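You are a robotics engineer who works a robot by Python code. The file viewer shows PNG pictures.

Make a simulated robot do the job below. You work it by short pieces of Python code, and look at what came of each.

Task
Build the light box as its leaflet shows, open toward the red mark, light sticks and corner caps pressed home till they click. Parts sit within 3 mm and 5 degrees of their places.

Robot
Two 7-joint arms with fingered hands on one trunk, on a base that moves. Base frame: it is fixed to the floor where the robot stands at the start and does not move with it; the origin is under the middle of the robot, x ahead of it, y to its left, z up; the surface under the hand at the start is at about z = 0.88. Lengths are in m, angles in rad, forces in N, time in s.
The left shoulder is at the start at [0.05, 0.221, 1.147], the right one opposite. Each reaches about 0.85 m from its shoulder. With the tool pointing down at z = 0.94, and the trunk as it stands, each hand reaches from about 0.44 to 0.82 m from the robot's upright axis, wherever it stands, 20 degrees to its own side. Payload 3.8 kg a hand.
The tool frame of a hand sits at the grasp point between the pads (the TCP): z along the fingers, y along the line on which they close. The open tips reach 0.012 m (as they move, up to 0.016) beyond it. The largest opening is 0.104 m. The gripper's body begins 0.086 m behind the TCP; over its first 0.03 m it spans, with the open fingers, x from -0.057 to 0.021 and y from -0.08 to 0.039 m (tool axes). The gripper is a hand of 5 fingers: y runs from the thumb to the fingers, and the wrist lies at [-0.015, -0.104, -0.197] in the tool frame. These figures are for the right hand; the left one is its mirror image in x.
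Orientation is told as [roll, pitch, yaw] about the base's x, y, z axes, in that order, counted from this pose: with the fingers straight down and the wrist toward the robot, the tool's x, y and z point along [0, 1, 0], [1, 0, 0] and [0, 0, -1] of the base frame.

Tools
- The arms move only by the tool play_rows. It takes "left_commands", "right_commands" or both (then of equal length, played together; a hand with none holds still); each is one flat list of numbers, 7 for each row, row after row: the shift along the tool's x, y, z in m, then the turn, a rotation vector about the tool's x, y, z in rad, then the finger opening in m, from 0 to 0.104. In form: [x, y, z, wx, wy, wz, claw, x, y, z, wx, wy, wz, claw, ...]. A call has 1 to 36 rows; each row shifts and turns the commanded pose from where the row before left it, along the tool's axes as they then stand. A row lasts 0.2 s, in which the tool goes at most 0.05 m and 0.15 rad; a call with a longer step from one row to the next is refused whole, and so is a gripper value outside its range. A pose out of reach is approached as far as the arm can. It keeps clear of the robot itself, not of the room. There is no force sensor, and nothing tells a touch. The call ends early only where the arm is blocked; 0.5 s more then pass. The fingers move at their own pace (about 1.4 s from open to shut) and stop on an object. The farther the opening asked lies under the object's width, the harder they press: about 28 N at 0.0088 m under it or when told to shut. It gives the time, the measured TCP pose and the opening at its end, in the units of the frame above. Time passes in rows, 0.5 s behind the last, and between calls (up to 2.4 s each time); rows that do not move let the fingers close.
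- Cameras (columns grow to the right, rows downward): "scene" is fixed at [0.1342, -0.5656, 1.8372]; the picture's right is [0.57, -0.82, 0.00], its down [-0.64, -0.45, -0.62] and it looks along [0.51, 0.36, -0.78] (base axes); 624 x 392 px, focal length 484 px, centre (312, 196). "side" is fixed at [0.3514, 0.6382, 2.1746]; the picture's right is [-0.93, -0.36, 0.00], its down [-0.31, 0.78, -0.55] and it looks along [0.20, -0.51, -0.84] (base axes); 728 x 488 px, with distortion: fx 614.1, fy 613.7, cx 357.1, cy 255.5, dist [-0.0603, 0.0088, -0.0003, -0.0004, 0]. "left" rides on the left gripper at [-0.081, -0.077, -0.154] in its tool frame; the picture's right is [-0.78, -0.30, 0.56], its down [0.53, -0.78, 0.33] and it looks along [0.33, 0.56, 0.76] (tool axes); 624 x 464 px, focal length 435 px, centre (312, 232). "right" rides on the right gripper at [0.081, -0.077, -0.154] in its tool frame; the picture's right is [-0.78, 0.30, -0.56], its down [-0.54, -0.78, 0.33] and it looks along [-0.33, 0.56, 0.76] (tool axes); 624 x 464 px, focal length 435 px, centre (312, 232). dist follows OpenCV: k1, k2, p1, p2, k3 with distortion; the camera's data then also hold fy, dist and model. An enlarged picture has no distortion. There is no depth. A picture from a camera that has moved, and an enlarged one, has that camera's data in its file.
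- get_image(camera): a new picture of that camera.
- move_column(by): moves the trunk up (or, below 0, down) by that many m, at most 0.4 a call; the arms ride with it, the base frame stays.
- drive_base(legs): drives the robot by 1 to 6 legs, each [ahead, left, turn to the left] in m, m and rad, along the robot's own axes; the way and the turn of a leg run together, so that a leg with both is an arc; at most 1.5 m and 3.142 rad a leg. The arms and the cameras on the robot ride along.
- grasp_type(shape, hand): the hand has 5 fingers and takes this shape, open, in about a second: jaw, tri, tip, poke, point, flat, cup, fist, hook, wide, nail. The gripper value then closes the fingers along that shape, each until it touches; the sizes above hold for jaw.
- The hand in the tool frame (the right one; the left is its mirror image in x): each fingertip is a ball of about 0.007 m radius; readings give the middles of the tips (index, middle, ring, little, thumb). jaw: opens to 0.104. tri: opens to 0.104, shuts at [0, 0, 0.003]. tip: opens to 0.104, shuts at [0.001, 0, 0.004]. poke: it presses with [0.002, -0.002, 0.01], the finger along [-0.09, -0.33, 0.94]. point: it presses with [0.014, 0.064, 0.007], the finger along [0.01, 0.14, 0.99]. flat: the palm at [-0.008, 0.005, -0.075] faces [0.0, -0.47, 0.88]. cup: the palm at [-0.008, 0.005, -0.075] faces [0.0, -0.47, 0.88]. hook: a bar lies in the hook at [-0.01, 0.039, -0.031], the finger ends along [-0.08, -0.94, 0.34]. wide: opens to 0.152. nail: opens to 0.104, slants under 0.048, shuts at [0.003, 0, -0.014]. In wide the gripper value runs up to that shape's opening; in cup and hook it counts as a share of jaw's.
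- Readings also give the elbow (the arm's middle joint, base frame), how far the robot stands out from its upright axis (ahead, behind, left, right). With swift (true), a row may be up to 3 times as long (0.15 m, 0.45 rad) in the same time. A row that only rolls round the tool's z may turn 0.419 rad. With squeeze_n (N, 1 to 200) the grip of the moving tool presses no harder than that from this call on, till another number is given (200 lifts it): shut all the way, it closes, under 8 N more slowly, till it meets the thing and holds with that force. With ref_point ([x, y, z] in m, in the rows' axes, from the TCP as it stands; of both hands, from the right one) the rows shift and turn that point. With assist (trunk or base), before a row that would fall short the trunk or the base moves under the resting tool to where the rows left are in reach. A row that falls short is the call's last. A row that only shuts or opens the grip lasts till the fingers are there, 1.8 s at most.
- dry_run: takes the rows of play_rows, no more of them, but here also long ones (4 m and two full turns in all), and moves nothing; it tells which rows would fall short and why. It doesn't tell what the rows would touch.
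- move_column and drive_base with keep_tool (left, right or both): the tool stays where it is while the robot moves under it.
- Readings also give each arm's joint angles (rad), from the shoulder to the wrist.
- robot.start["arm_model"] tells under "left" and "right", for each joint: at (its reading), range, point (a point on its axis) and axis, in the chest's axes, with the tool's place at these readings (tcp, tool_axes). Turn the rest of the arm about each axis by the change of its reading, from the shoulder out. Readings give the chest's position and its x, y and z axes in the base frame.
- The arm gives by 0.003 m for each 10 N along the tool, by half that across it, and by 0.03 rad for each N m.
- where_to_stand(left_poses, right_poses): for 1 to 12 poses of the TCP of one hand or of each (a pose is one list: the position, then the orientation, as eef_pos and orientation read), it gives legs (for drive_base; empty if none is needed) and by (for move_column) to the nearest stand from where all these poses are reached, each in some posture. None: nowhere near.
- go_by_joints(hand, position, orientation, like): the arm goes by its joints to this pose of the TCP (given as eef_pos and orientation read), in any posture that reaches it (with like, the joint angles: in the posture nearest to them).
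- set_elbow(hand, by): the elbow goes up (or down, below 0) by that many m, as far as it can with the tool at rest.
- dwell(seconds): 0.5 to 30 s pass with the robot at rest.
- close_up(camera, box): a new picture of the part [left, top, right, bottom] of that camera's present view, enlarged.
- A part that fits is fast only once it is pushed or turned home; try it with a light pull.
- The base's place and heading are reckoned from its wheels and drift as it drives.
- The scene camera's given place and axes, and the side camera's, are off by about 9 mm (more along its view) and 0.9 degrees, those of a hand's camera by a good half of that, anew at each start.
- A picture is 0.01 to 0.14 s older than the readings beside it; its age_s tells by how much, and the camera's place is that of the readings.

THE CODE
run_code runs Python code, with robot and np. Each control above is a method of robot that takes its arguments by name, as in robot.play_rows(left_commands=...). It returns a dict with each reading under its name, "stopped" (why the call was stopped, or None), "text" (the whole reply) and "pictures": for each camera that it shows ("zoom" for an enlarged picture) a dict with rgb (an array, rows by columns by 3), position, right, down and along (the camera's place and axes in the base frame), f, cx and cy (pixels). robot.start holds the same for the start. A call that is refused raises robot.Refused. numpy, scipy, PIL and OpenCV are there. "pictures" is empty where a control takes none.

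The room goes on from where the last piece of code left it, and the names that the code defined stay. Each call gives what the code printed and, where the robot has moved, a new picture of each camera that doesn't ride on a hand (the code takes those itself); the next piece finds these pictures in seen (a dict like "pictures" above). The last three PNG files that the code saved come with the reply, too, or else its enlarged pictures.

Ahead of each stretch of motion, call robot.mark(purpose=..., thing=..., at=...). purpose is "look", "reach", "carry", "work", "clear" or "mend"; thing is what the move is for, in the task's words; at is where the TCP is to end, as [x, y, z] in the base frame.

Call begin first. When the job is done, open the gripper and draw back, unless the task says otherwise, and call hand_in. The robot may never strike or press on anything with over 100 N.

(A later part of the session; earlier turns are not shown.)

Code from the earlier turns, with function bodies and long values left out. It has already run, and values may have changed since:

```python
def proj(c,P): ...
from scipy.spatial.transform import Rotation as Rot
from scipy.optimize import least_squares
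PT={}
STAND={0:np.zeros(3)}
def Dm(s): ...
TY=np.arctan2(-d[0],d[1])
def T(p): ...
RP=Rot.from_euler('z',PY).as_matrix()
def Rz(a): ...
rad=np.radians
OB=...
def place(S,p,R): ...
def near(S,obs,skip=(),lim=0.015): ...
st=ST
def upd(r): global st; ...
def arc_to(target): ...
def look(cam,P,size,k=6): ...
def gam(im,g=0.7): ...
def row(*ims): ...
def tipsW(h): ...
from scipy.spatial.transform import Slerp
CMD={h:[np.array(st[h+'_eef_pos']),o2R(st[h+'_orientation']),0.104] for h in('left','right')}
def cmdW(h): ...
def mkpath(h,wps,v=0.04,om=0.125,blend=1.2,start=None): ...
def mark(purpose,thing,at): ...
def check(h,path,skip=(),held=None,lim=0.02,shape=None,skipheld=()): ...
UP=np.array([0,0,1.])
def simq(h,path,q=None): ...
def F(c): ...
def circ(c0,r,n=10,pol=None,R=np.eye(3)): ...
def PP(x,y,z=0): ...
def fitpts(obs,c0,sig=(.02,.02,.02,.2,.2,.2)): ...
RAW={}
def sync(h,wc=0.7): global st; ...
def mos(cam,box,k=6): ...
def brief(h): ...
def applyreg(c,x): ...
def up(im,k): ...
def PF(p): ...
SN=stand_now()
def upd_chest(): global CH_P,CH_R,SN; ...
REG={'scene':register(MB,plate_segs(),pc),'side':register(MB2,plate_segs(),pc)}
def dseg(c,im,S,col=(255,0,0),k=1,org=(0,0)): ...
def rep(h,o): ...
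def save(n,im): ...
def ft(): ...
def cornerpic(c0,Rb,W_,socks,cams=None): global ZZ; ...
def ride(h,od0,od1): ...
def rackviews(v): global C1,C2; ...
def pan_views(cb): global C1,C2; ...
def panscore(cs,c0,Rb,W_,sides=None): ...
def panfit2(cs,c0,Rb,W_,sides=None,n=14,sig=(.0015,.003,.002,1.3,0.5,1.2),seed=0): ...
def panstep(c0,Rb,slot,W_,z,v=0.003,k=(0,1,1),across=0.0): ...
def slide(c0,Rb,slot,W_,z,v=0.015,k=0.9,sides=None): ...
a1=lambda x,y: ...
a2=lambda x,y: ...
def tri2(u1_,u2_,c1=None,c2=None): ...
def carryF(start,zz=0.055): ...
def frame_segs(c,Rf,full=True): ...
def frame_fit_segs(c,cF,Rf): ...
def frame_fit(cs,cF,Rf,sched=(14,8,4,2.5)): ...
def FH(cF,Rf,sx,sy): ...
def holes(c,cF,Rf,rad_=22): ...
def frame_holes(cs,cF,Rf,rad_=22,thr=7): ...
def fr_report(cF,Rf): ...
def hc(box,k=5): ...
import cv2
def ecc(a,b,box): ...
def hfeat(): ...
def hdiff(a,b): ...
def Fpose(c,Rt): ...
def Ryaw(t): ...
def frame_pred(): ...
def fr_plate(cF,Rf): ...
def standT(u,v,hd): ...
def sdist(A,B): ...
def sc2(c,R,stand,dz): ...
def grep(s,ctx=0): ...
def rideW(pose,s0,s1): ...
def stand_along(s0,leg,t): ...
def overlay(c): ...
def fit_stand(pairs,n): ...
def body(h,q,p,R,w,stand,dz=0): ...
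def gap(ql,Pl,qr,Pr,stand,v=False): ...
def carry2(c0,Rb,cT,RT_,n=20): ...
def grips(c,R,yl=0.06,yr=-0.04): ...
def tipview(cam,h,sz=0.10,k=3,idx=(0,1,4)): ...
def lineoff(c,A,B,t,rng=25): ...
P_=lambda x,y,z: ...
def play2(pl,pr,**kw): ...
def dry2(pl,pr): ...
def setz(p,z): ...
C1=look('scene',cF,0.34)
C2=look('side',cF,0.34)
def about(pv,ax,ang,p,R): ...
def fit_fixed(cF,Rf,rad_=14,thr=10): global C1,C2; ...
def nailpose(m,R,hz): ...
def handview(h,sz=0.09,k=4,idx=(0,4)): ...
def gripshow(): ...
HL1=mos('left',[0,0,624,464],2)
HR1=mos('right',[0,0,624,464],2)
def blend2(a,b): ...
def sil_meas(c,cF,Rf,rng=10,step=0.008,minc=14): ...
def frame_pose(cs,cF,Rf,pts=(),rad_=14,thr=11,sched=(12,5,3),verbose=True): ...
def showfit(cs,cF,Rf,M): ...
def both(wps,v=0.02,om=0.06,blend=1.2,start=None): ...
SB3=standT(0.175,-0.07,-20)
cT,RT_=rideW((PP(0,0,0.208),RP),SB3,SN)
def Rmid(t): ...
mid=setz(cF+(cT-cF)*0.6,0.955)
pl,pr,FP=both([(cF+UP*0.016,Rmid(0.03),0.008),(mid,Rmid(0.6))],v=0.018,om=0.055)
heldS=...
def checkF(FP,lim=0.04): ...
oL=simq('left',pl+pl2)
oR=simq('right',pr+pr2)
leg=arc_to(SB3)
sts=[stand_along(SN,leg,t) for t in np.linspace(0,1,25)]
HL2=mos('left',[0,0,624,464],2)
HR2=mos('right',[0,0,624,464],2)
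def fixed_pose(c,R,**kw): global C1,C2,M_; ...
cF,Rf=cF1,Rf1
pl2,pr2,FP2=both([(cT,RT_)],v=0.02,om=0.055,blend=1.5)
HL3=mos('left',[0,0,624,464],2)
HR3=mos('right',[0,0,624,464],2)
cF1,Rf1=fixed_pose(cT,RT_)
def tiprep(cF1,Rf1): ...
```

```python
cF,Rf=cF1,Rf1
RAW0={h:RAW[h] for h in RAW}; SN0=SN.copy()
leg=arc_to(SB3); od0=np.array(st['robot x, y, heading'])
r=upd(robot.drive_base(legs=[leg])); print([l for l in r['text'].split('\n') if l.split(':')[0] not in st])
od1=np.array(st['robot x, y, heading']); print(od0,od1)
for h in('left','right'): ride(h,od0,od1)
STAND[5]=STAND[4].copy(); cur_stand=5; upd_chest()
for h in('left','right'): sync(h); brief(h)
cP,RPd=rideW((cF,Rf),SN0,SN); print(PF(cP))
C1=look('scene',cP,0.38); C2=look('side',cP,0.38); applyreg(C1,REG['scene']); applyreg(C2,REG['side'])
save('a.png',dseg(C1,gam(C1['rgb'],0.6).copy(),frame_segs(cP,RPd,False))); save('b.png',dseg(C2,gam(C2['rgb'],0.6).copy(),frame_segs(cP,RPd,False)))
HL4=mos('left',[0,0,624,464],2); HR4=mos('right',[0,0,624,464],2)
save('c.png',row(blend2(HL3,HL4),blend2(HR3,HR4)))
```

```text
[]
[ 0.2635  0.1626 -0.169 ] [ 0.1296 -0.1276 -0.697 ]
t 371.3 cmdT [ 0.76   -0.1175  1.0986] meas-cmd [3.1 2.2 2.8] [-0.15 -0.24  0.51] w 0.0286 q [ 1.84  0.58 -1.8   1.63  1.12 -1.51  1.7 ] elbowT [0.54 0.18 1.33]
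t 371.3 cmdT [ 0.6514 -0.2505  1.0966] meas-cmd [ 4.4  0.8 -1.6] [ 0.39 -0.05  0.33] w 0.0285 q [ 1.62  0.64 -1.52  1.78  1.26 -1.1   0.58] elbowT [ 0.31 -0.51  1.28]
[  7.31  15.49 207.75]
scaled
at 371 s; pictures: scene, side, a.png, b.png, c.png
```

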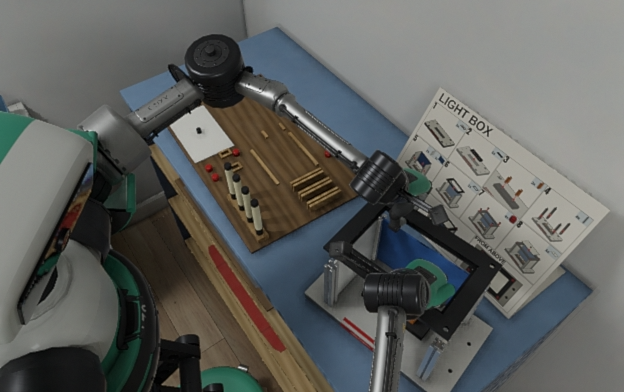

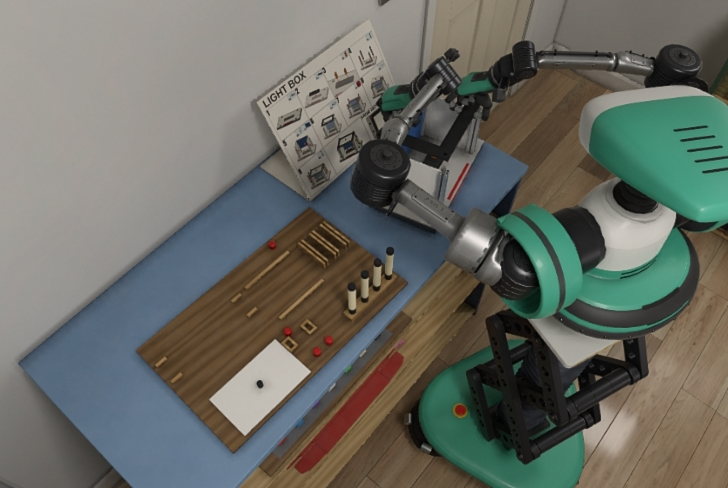

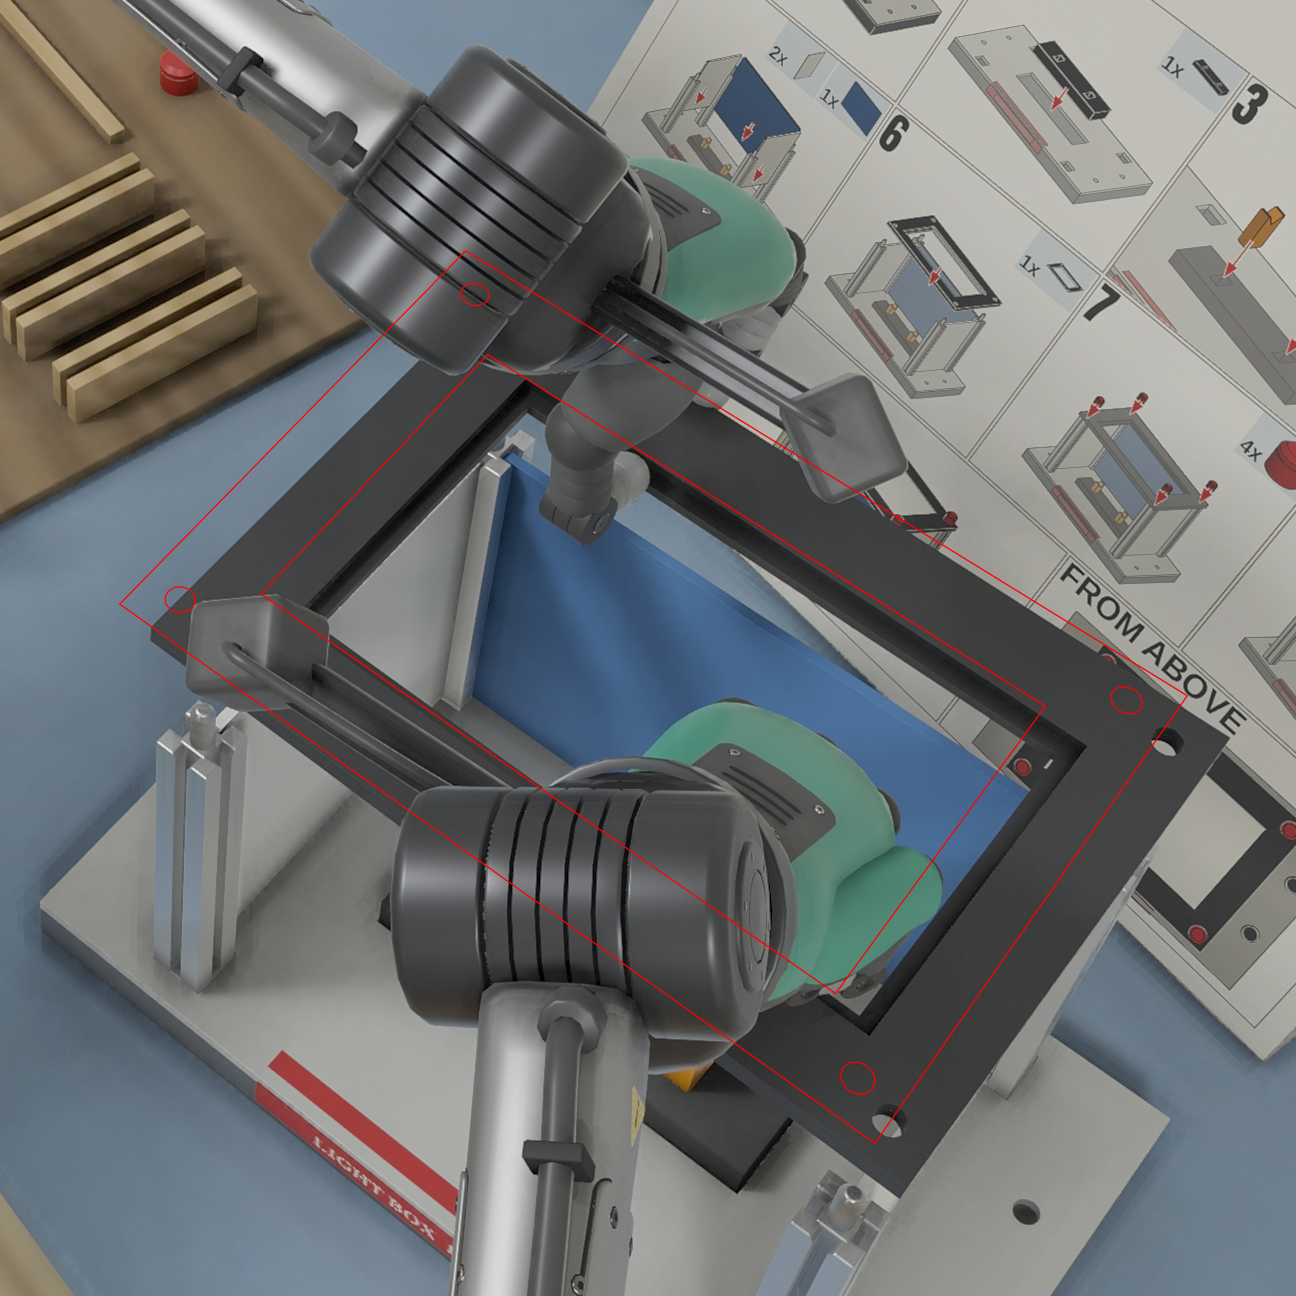

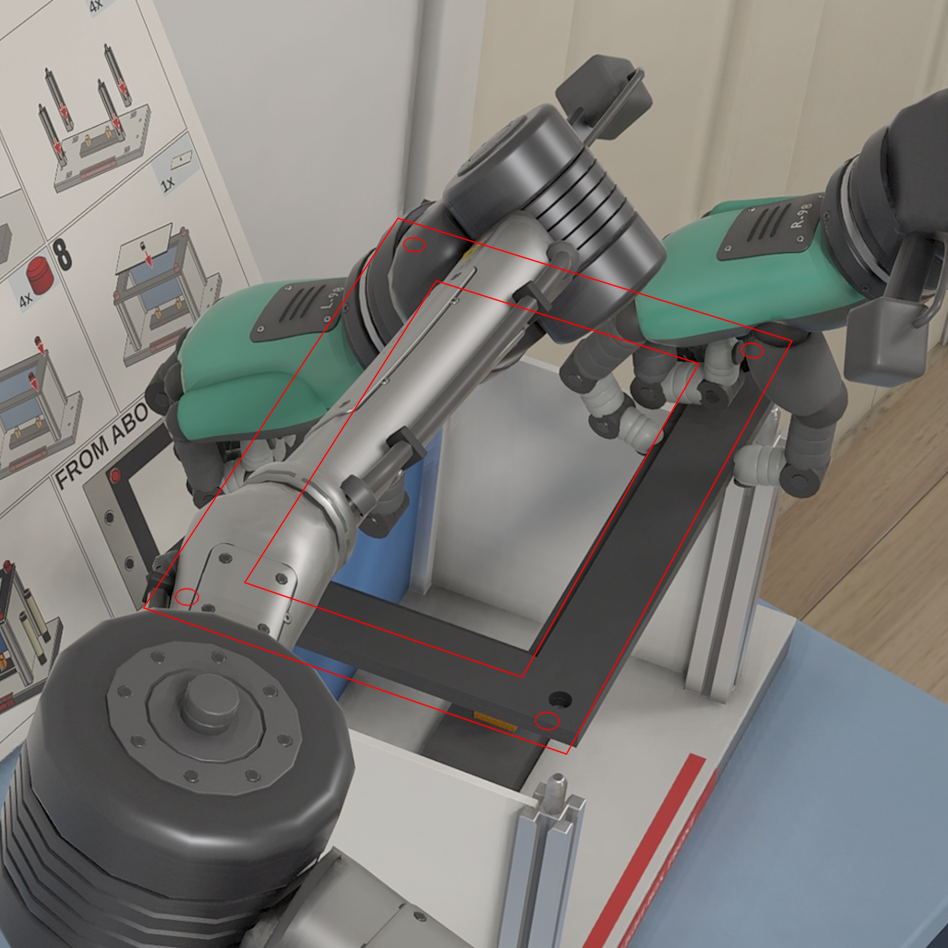

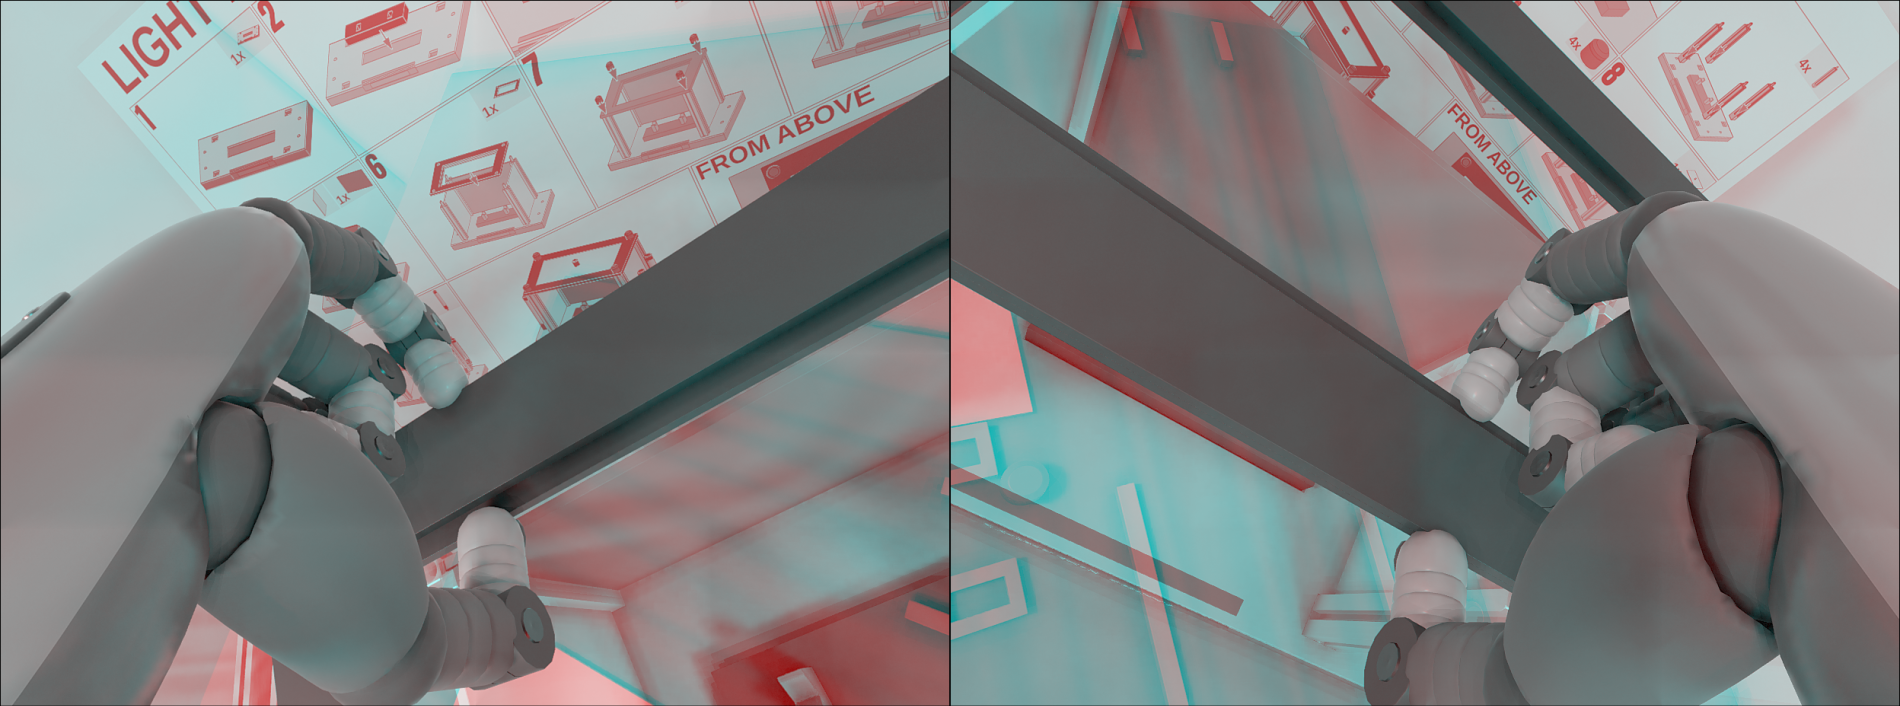

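```python
obs=[(C1,FH(cP,RPd,1,-1),np.array([1166,741.])),(C1,FH(cP,RPd,-1,-1),np.array([889,1120.])),(C2,FH(cP,RPd,-1,1),np.array([560,699.]))]
x=fitpts(obs,cP,sig=(.03,.03,.002,.005,.005,.05)); c_,R_=cP+x[:3],Rot.from_rotvec(x[3:]).as_matrix()@RPd
cF1,Rf1,M_=frame_pose([C1,C2],c_,R_,rad_=8,sched=(8,4,3)); fr_plate(cF1,Rf1)
save('a.png',showfit([C1],cF1,Rf1,M_)); save('b.png',showfit([C2],cF1,Rf1,M_))
# bookkeeping: commanded poses from the readings, then the stand from the frame
dyaw=np.mean([RAW[h][1][2]-RAW0[h][1][2] for h in RAW]); dpos=np.mean([RAW[h][0]-Rz(od1[2]-od0[2])@RAW0[h][0] for h in RAW],0)/1000; dpos[2]=0; print(dyaw,dpos)
mO=np.mean([CMD[h][0] for h in RAW],0)
for h in RAW: CMD[h][0]=mO+Rz(rad(dyaw))@(CMD[h][0]-mO)+dpos; CMD[h][1]=Rz(rad(dyaw))@CMD[h][1]
Rd,t=Dm(STAND[5]); cPo=Rd.T@(cP-t); cPo=mO+Rz(rad(dyaw))@(cPo-mO)+dpos
yaw=lambda R:np.arctan2(R[1,0],R[0,0])
th=STAND[5][2]+yaw(Rf1)-yaw(RPd)-rad(dyaw); STAND[5]=np.r_[(cF1-Rz(th)@cPo)[:2],th]; print(STAND[5]); upd_chest()
for h in('left','right'): sync(h); brief(h)
tiprep(cF1,Rf1); print(T(np.r_[SN[:2],0]),np.degrees(SN[2]-TY))
```

```text
res [ 0.1 -0.  -0.1 -0.   0.1  0.1] sd [0.37 0.18 0.59 0.2  0.21 0.11]
139 edge samples, med 0.63 pts [ 0.  -0.8 -0.5  0.1  0.2 -0.2] sd [0.25 0.11 0.41 0.18 0.2  0.09]
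centre [  4.8   1.4 208. ] rot xyz deg [1.28 0.07 0.28]
   LN [ 4.2  1.2 33.7]
   LF [ 4.2  1.9 33.5]
   RF [ 5.3  2.  28.4]
   RN [ 5.3  1.2 28.5]
0.24259248104463849 [0.0019 0.0017 0.    ]
[ 0.0171  0.0052 -0.0362]
t 371.3 cmdT [ 0.7627 -0.1329  1.0986] meas-cmd [ 1.4 -0.1  2.7] [-0.16 -0.23  0.15] w 0.0286 q [ 1.84  0.58 -1.8   1.63  1.12 -1.51  1.7 ] elbowT [0.54 0.18 1.33]
t 371.3 cmdT [ 0.6515 -0.2636  1.0966] meas-cmd [ 2.4 -0.  -1.7] [ 0.35 -0.04  0.04] w 0.0285 q [ 1.62  0.64 -1.52  1.78  1.26 -1.1   0.58] elbowT [ 0.31 -0.51  1.28]
left [[-3.3, 21.3, -11.8], [-2.6, -23.7, -14.1]] [[93.5, 51.6, -5.9], [48.5, 52.7, -3.7]]
right [[2.1, 20.6, -13.1], [1.0, -23.2, -15.0]] [[-48.9, -38.9, -6.8], [-92.6, -39.5, -3.6]]
[ 0.1787 -0.0659  0.    ] -20.4405368609146
at 371 s; pictures: a.png, b.png
```

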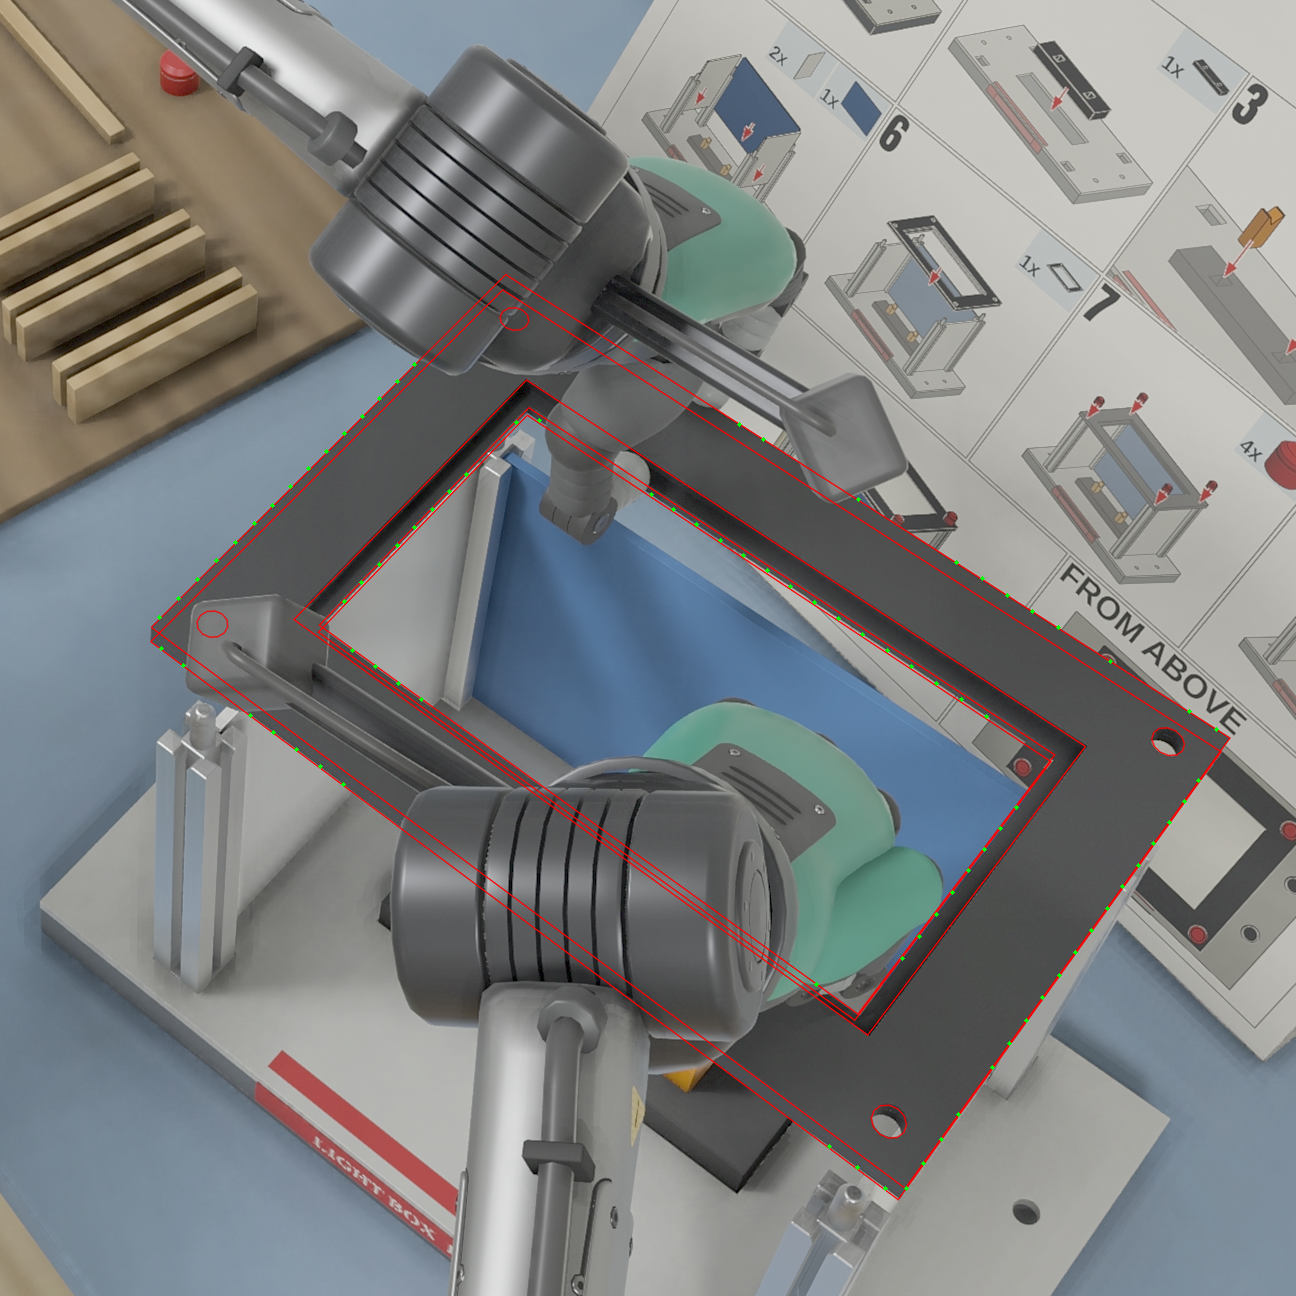

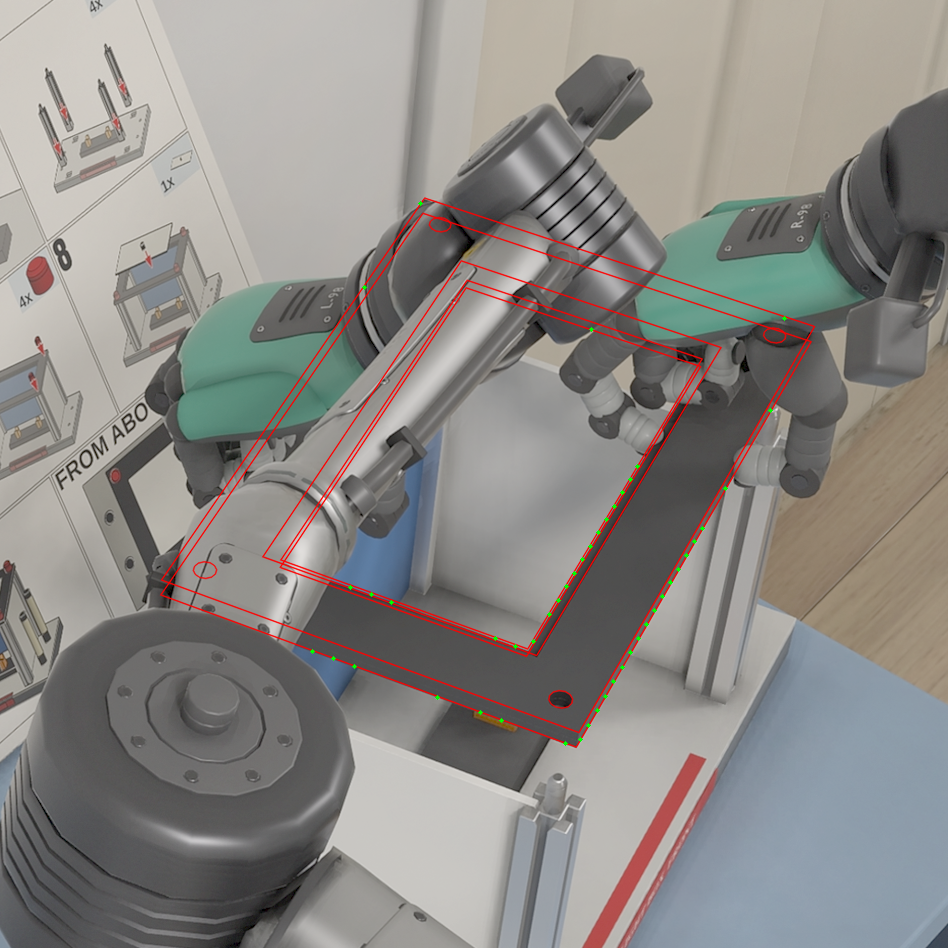

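```python
cF,Rf=cF1,Rf1
tg=PP(0,0,0.1805); mark('carry','top frame',cmdW('left')[0]+PP(0,0,0.158)-cF)
pl,pr,FP=both([(PP(0,0,0.190),RP,0.006),(tg,RP,0.004)],om=0.012,blend=0.9); play2(pl,pr)
cF1,Rf1=fixed_pose(tg,RP,rad_=10,sched=(8,4,3)); fr_plate(cF1,Rf1); tiprep(cF1,Rf1)
def pinviews(cF,Rf,sz=0.045,which=(('scene','RN'),('scene','RF'),('scene','LN'),('side','LN'))):
    L=[]
    for cam,nm in which:
        sx,sy=dict(LN=(-1,1),LF=(1,1),RF=(1,-1),RN=(-1,-1))[nm]
        c=look(cam,PP(sx*.075,sy*.115,0.168),sz); applyreg(c,REG[cam]); k=3 if cam=='side' else 2.5; im=up(gam(c['rgb'],0.5),k).copy()
        dseg(c,im,circ(PP(sx*.075,sy*.115,0.169),0.002,12),(0,255,0),k); dseg(c,im,circ(FH(cF,Rf,sx,sy),0.00455,16,R=Rf),(255,0,0),k); L.append(im)
    return row(*L)
save('a.png',pinviews(cF1,Rf1)); save('b.png',showfit([C1,C2],cF1,Rf1,M_))
```

```text
t 373.8 cmdT [ 0.759  -0.1362  1.07  ] meas-cmd [2.4 1.8 1.9] [-0.   -0.11  0.57] w 0.0286 q [ 1.79  0.58 -1.82  1.65  1.07 -1.47  1.76] elbowT [0.54 0.18 1.31]
t 373.8 cmdT [ 0.6471 -0.2663  1.07  ] meas-cmd [ 2.9  0.7 -2.3] [ 0.19 -0.04  0.4 ] w 0.0285 q [ 1.58  0.66 -1.56  1.81  1.18 -1.07  0.61] elbowT [ 0.31 -0.51  1.27]
130 edge samples, med 0.46 pts [-0.2 -0.8 -0.9  0.   0.3 -0.4] sd [0.27 0.11 0.46 0.2  0.22 0.09]
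centre [  0.2   0.8 179.9] rot xyz deg [0.19 0.03 0.01]
   LN [0.1 0.8 3.3]
   LF [0.1 0.8 3.2]
   RF [0.2 0.8 2.4]
   RN [0.2 0.8 2.5]
left [[-3.3, 21.3, -11.8], [-2.6, -23.7, -14.1]] [[95.2, 52.8, -4.4], [50.2, 53.7, -2.1]]
right [[2.1, 20.6, -13.1], [2.4, -23.4, -15.1]] [[-47.0, -38.7, -7.9], [-90.9, -38.1, -4.6]]
scaled
at 374 s; pictures: scene, side, a.png, b.png
```

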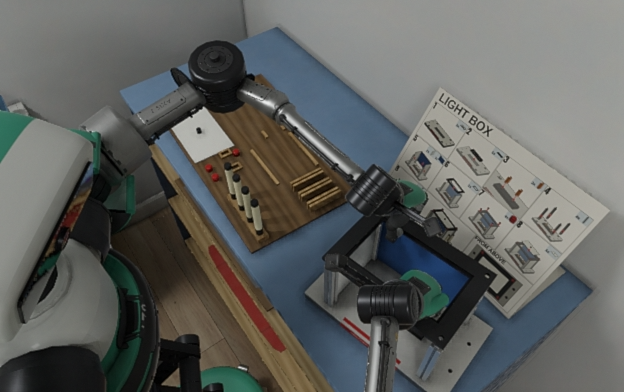

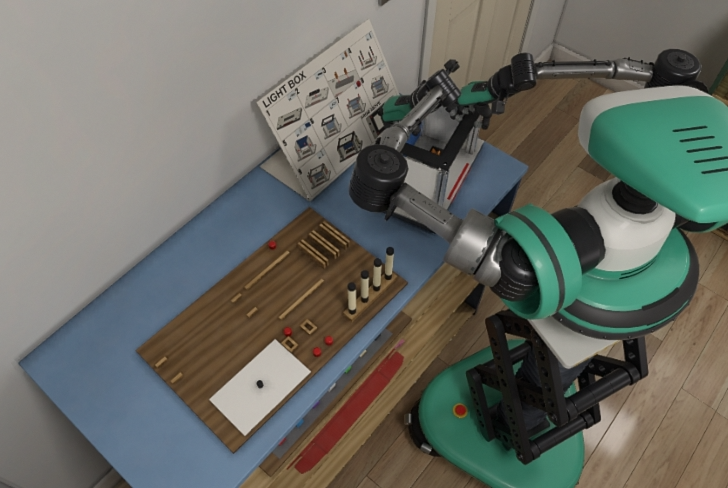

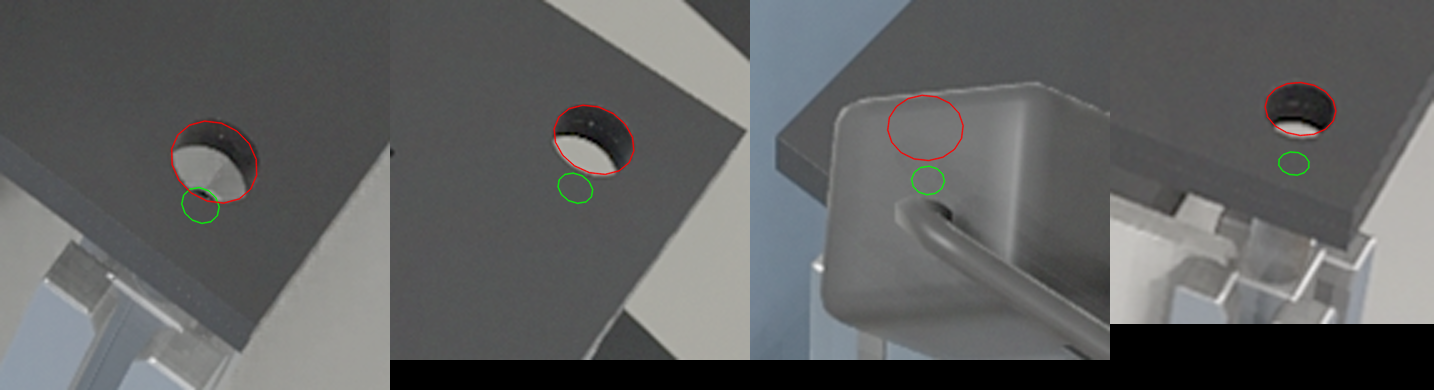

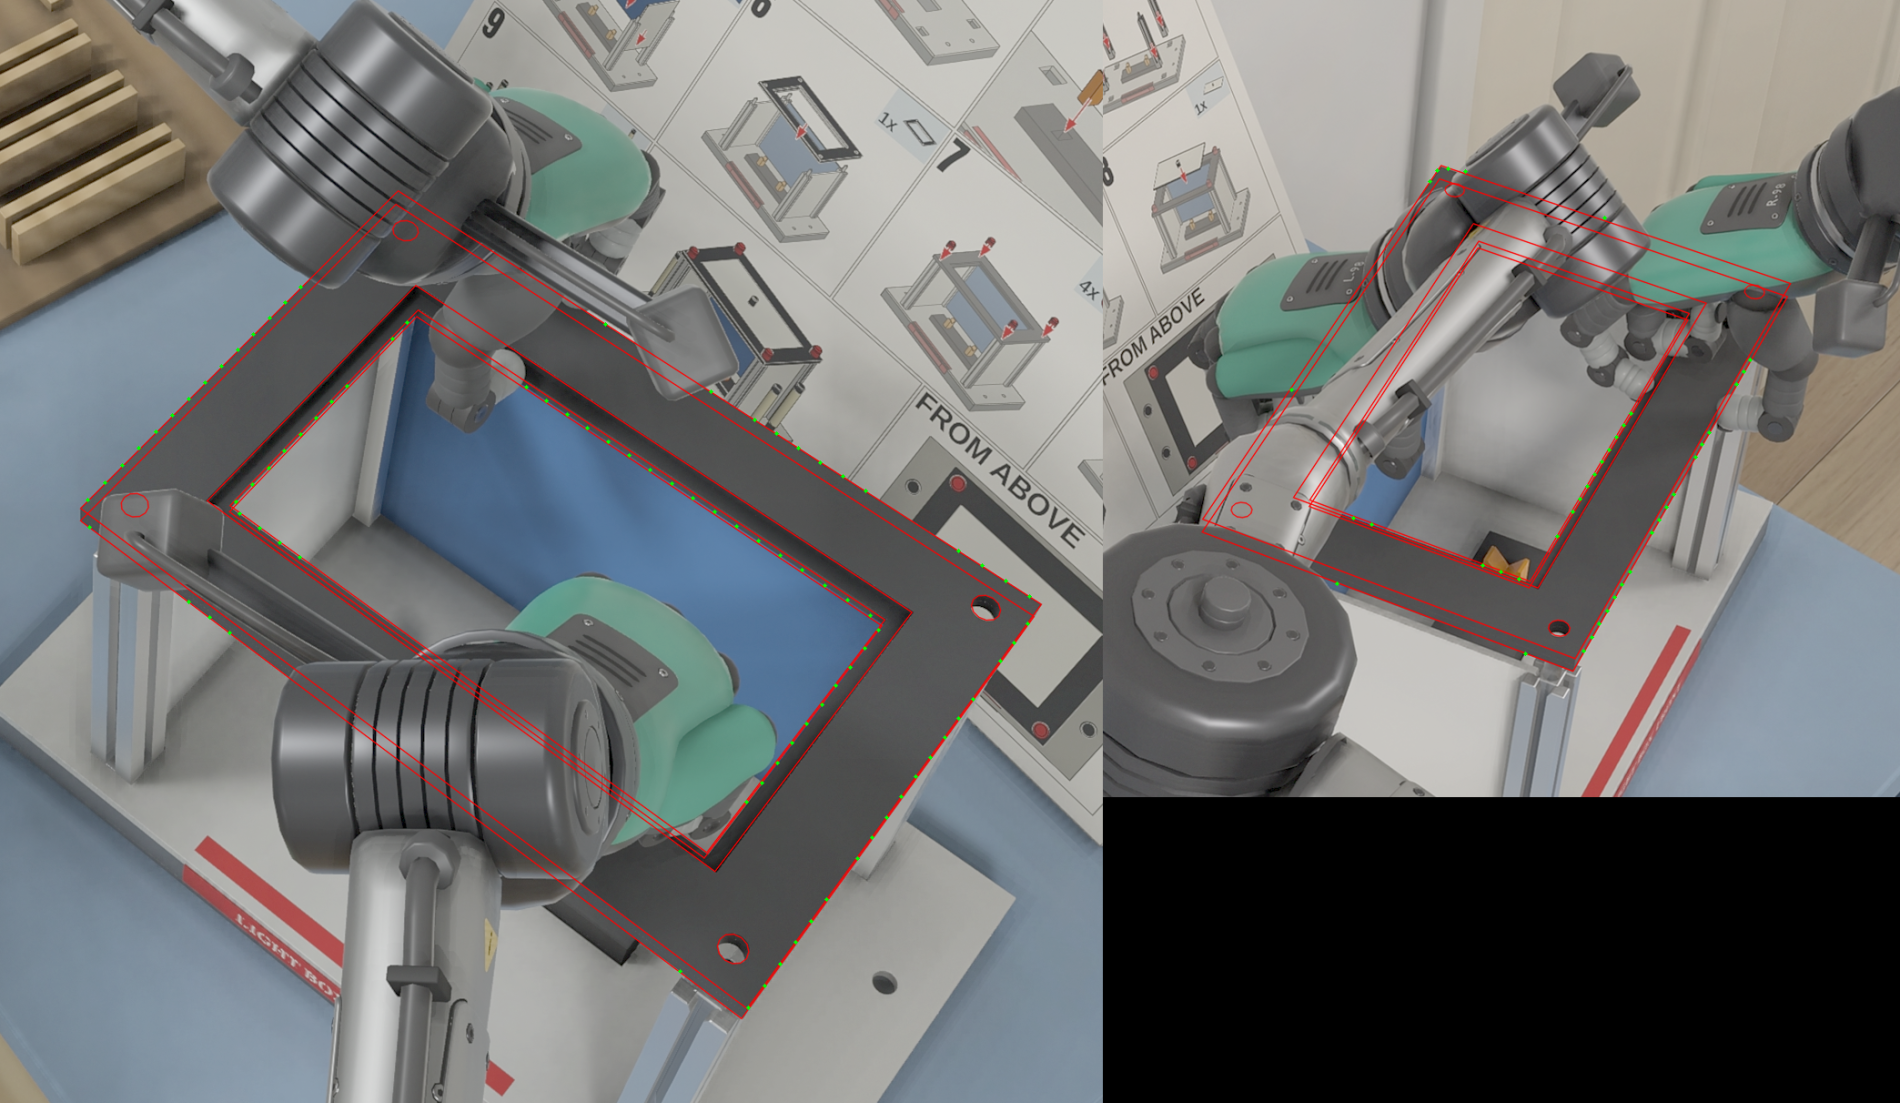

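```python
cF,Rf=cF1,Rf1
tg=PP(0,0,0.170)
pl,pr,FP=both([(PP(0,-0.0001,0.178),Rf,0.0015),(tg,Rf,0.0025)],om=0.012,blend=0.6); play2(pl,pr)
cF1,Rf1=fixed_pose(tg,RP,rad_=10,sched=(8,4,3),thr=13); fr_plate(cF1,Rf1); tiprep(cF1,Rf1)
save('a.png',pinviews(cF1,Rf1))
```

```text
t 375.5 cmdT [ 0.7591 -0.137   1.0601] meas-cmd [1.6 0.9 2.2] [-0.04 -0.12  0.62] w 0.0286 q [ 1.77  0.58 -1.82  1.64  1.05 -1.46  1.77] elbowT [0.54 0.18 1.31]
t 375.5 cmdT [ 0.6472 -0.2672  1.0601] meas-cmd [ 2.7 -0.4 -2.6] [0.17 0.02 0.41] w 0.0285 q [ 1.56  0.66 -1.56  1.8   1.16 -1.05  0.61] elbowT [ 0.31 -0.52  1.27]
127 edge samples, med 0.61 pts [-0.1 -0.2 -0.6  0.1 -0.1 -0.2] sd [0.27 0.12 0.46 0.2  0.23 0.09]
centre [  0.1  -0.5 170.1] rot xyz deg [-0.17  0.24  0.11]
   LN [-0.1 -0.7 -6.9]
   LF [-0.1 -0.4 -7.6]
   RF [ 0.3 -0.4 -6.9]
   RN [ 0.3 -0.7 -6.3]
left [[-3.3, 21.3, -11.8], [-2.6, -23.7, -14.1]] [[93.4, 51.5, -5.0], [48.4, 52.4, -2.9]]
right [[2.1, 20.6, -13.1], [2.4, -23.4, -15.1]] [[-47.2, -39.2, -8.6], [-91.2, -38.5, -5.5]]
at 375 s; pictures: scene, side, a.png
```

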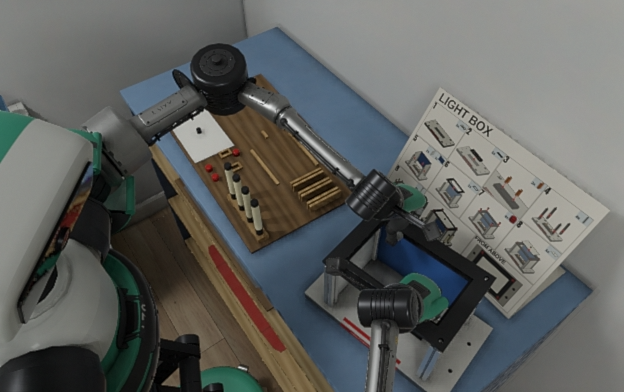

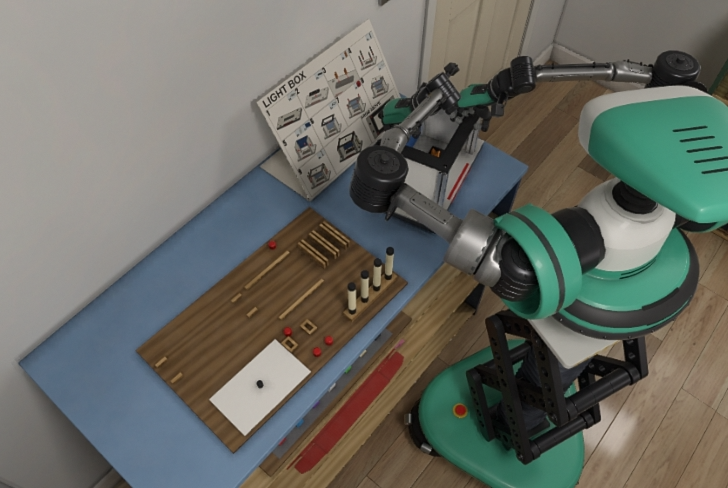

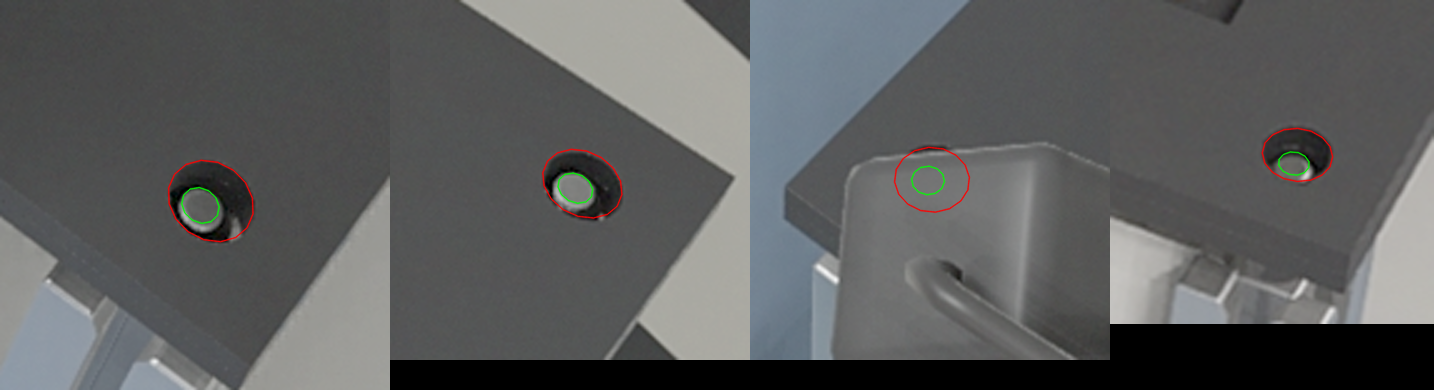

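```python
cF,Rf=cF1,Rf1
tg=PP(0,0.0001,0.1573)
pl,pr,FP=both([(PP(0,0.0001,0.167),Rf,0.002),(tg,Rf,0.0028)],om=0.012,blend=0.6); play2(pl,pr)
cF1,Rf1=fixed_pose(PP(0,0,0.158),RP,rad_=10,sched=(8,4,3),thr=30); fr_plate(cF1,Rf1); tiprep(cF1,Rf1)
save('a.png',pinviews(cF1,Rf1))
```

```text
t 377.2 cmdT [ 0.7588 -0.1364  1.0473] meas-cmd [2.1 2.5 2.2] [-0.05 -0.11  0.44] w 0.0289 q [ 1.75  0.58 -1.83  1.64  1.03 -1.44  1.78] elbowT [0.55 0.18 1.31]
t 377.2 cmdT [ 0.6469 -0.2666  1.0473] meas-cmd [ 2.7  1.1 -1.7] [ 0.18 -0.08  0.37] w 0.0286 q [ 1.54  0.66 -1.57  1.8   1.13 -1.04  0.63] elbowT [ 0.31 -0.51  1.26]
132 edge samples, med 0.42 pts [] sd [0.36 0.14 0.66 0.31 0.29 0.15]
centre [ -0.3   0.3 158.1] rot xyz deg [-0.13 -0.13 -0.33]
   LN [  0.4   0.8 -19.3]
   LF [  0.4  -0.1 -19. ]
   RF [ -0.9  -0.1 -18.5]
   RN [ -0.9   0.8 -18.8]
left [[-2.9, 21.0, -13.5], [-2.6, -23.7, -14.1]] [[94.4, 54.7, -3.2], [49.7, 54.9, -2.4]]
right [[2.1, 20.6, -13.1], [2.4, -23.4, -15.1]] [[-48.7, -39.2, -7.0], [-92.6, -38.9, -3.6]]
at 377 s; pictures: scene, side, a.png
```

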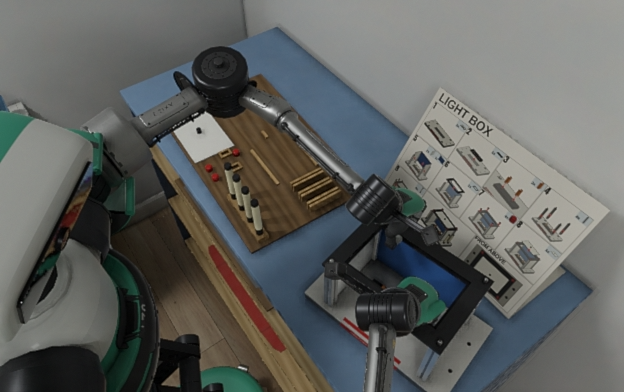

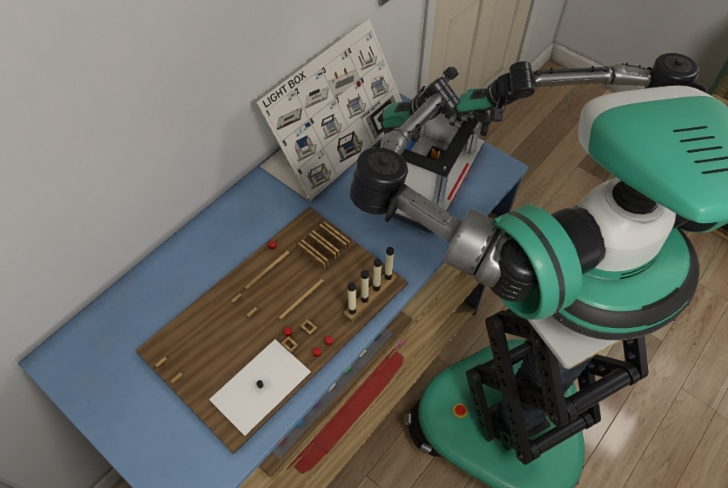

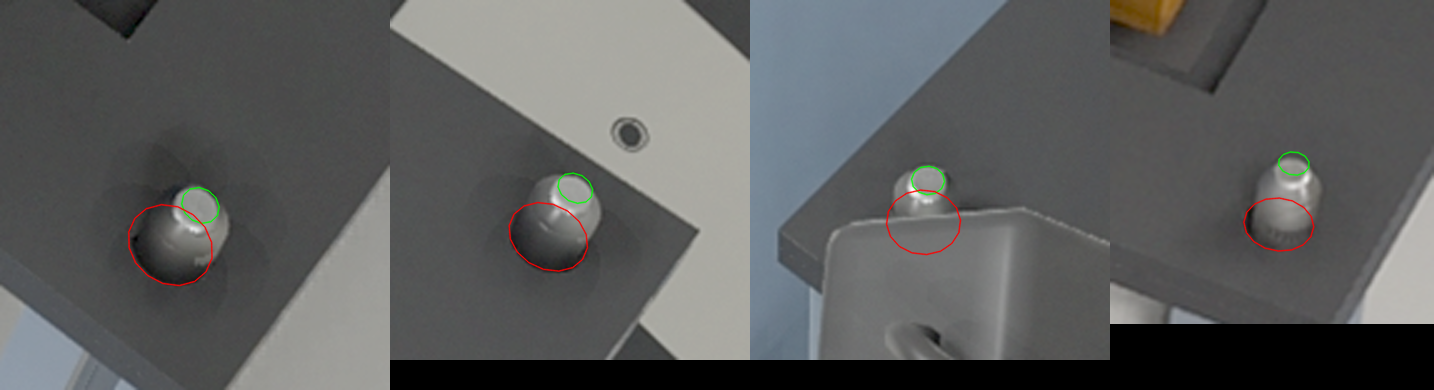

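```python
cF,Rf=cF1,Rf1
OB['frN']=(PP(-.07,0,.154),RP,np.array([.0178,.1277,.004])); OB['frF']=(PP(.07,0,.154),RP,np.array([.0178,.1277,.004]))
OB['frL']=(PP(0,.11,.154),RP,np.array([.0877,.0178,.004])); OB['frR']=(PP(0,-.11,.154),RP,np.array([.0877,.0178,.004]))
from scipy.spatial import ConvexHull
def redness(rgb):
    a=rgb.astype(np.float32); return (a[...,0]-np.maximum(a[...,1],a[...,2]))/(a[...,0]+12)
def red_boundary(c,P,rad_m=0.02,thr=0.5):
    f=F(c); u=proj(f,P)[0]; z=(P-f['position'])@f['along']; rp=rad_m*f['f']/z
    m=(cv2.GaussianBlur(redness(c['rgb']),(0,0),0.8)>thr).astype(np.uint8)
    yy,xx=np.mgrid[:m.shape[0],:m.shape[1]]; m[(xx-u[0])**2+(yy-u[1])**2>rp**2]=0
    m=cv2.morphologyEx(m,cv2.MORPH_OPEN,np.ones((3,3),np.uint8))
    cs,_=cv2.findContours(m,cv2.RETR_EXTERNAL,cv2.CHAIN_APPROX_NONE); cs=[a[:,0] for a in cs if len(a)>25]
    return (np.vstack(cs).astype(float) if cs else np.zeros((0,2))),f['f']/z/1000
def rev_outline(c,base,ax,prof,n=32):
    ax=ax/np.linalg.norm(ax); e1=np.cross(ax,[1,0,0]); e1/=np.linalg.norm(e1); e2=np.cross(ax,e1); t=np.arange(n)*2*np.pi/n
    Q=np.vstack([base+ax*h+r*(np.outer(np.cos(t),e1)+np.outer(np.sin(t),e2)) for h,r in prof]); u=proj(F(c),Q); return u,ConvexHull(u)
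def sd_hull(H,X): return (X@H.equations[:,:2].T+H.equations[:,2]).max(1)
CAP=[(0,0.009),(0.013,0.009),(0.015,0.007)]
def capfit(cs,base,ax=UP,sig=(.004,.004,.004,.1,.1),prof=None,free=False,verbose=True,rad_m=0.02):
    prof=prof or CAP; B=[red_boundary(c,base+ax*0.0075,rad_m) for c in cs]; sig=np.r_[sig,[.001,.001,.001] if free else []]
    def model(x):
        pr=prof if not free else [(0,prof[0][1]+x[5]),(prof[1][0]+x[6],prof[0][1]+x[5]),(prof[2][0]+x[6],prof[2][1]+x[7])]
        a=ax+[x[3],x[4],0]; a/=np.linalg.norm(a); return base+x[:3]+(ax-a)*0.0075,a,pr
    x=np.zeros(len(sig))
    for k in(1.5,0.6,0.25):
        def res(x):
            b,a,pr=model(x); r=[]
            for c,(X,s) in zip(cs,B):
                if not len(X): continue
                d=(sd_hull(rev_outline(c,b,a,pr)[1],X)+0.5)/s
                r.append(np.where(d>0,np.sqrt(np.log1p((d/(3*k))**2))*3,-np.sqrt((d/k)**2/(1+(d/k)**2)))*np.sqrt(40/len(X)))
            return np.r_[np.concatenate(r),x/sig]
        so=least_squares(res,x,x_scale=sig,diff_step=None); x=so.x
    b,a,pr=model(x)
    if verbose: print('cap fit move',(x[:3]*1000).round(2),'tilt',np.degrees(a[:2]).round(1),'sd',(np.sqrt(np.diag(np.linalg.inv(so.jac.T@so.jac)))[:5]*[1e3,1e3,1e3,57,57]).round(2),np.round(pr,4).tolist() if free else '')
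    return b,a,pr
def capshow(cs,b,a,prof=None,size=420,extra=None):
    L=[]
    for c in cs:
        u,H=rev_outline(c,b,a,prof or CAP); m=u.mean(0); hw=int(np.ptp(u,axis=0).max()*1.1); l,t=max(0,int(m[0])-hw),max(0,int(m[1])-hw)
        im=gam(c['rgb'],0.6)[t:t+2*hw,l:l+2*hw]; k=size/(2*hw); im=cv2.resize(im,None,fx=k,fy=k,interpolation=cv2.INTER_CUBIC).copy()
        cv2.polylines(im,[np.round(((u[H.vertices]-[l,t]+0.5)*k-0.5)*16).astype(np.int32)],True,(0,255,0),1,cv2.LINE_AA,4)
        cv2.polylines(im,[np.round(((u[-32:]-[l,t]+0.5)*k-0.5)*16).astype(np.int32)],True,(0,255,255),1,cv2.LINE_AA,4)
        if extra: dseg(c,im,extra,(255,255,0),k,(l,t))
        L.append(im)
    return row(*L)
def fixedviews(P,sz=0.07):
    o=[]
    for cam in('scene','side'): c=look(cam,P,sz); applyreg(c,REG[cam]); o.append(c)
    return o
L=[]; CB={}
for n in('c1','c2','c3'):
    b0=setz(PT[n],0.8915); cs=fixedviews(b0+UP*0.007,0.05); b,a,pr=capfit(cs,b0,sig=(.004,.004,.0005,.001,.001),free=True,rad_m=0.016); print(n,T(b)); CB[n]=b; L.append(capshow(cs,b,a,pr,300))
save('a.png',row(*L))
```

```text
cap fit move [-0.02  0.09  0.57] tilt [-0.  0.] sd [0.08 0.09 0.19 0.06 0.06] [[0.0, 0.0092], [0.0134, 0.0092], [0.0154, 0.007]]
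c1 [0.6378 0.3816 0.8921]
cap fit move [ 0.02 -0.35  0.45] tilt [0. 0.] sd [0.07 0.06 0.16 0.06 0.06] [[0.0, 0.0091], [0.0125, 0.0091], [0.0145, 0.007]]
c2 [0.5537 0.3717 0.8919]
cap fit move [-0.35 -0.51  0.34] tilt [0. 0.] sd [0.06 0.06 0.15 0.06 0.06] [[0.0, 0.009], [0.0129, 0.009], [0.0149, 0.0072]]
c3 [0.5536 0.3337 0.8918]
at 377 s; pictures: a.png
```

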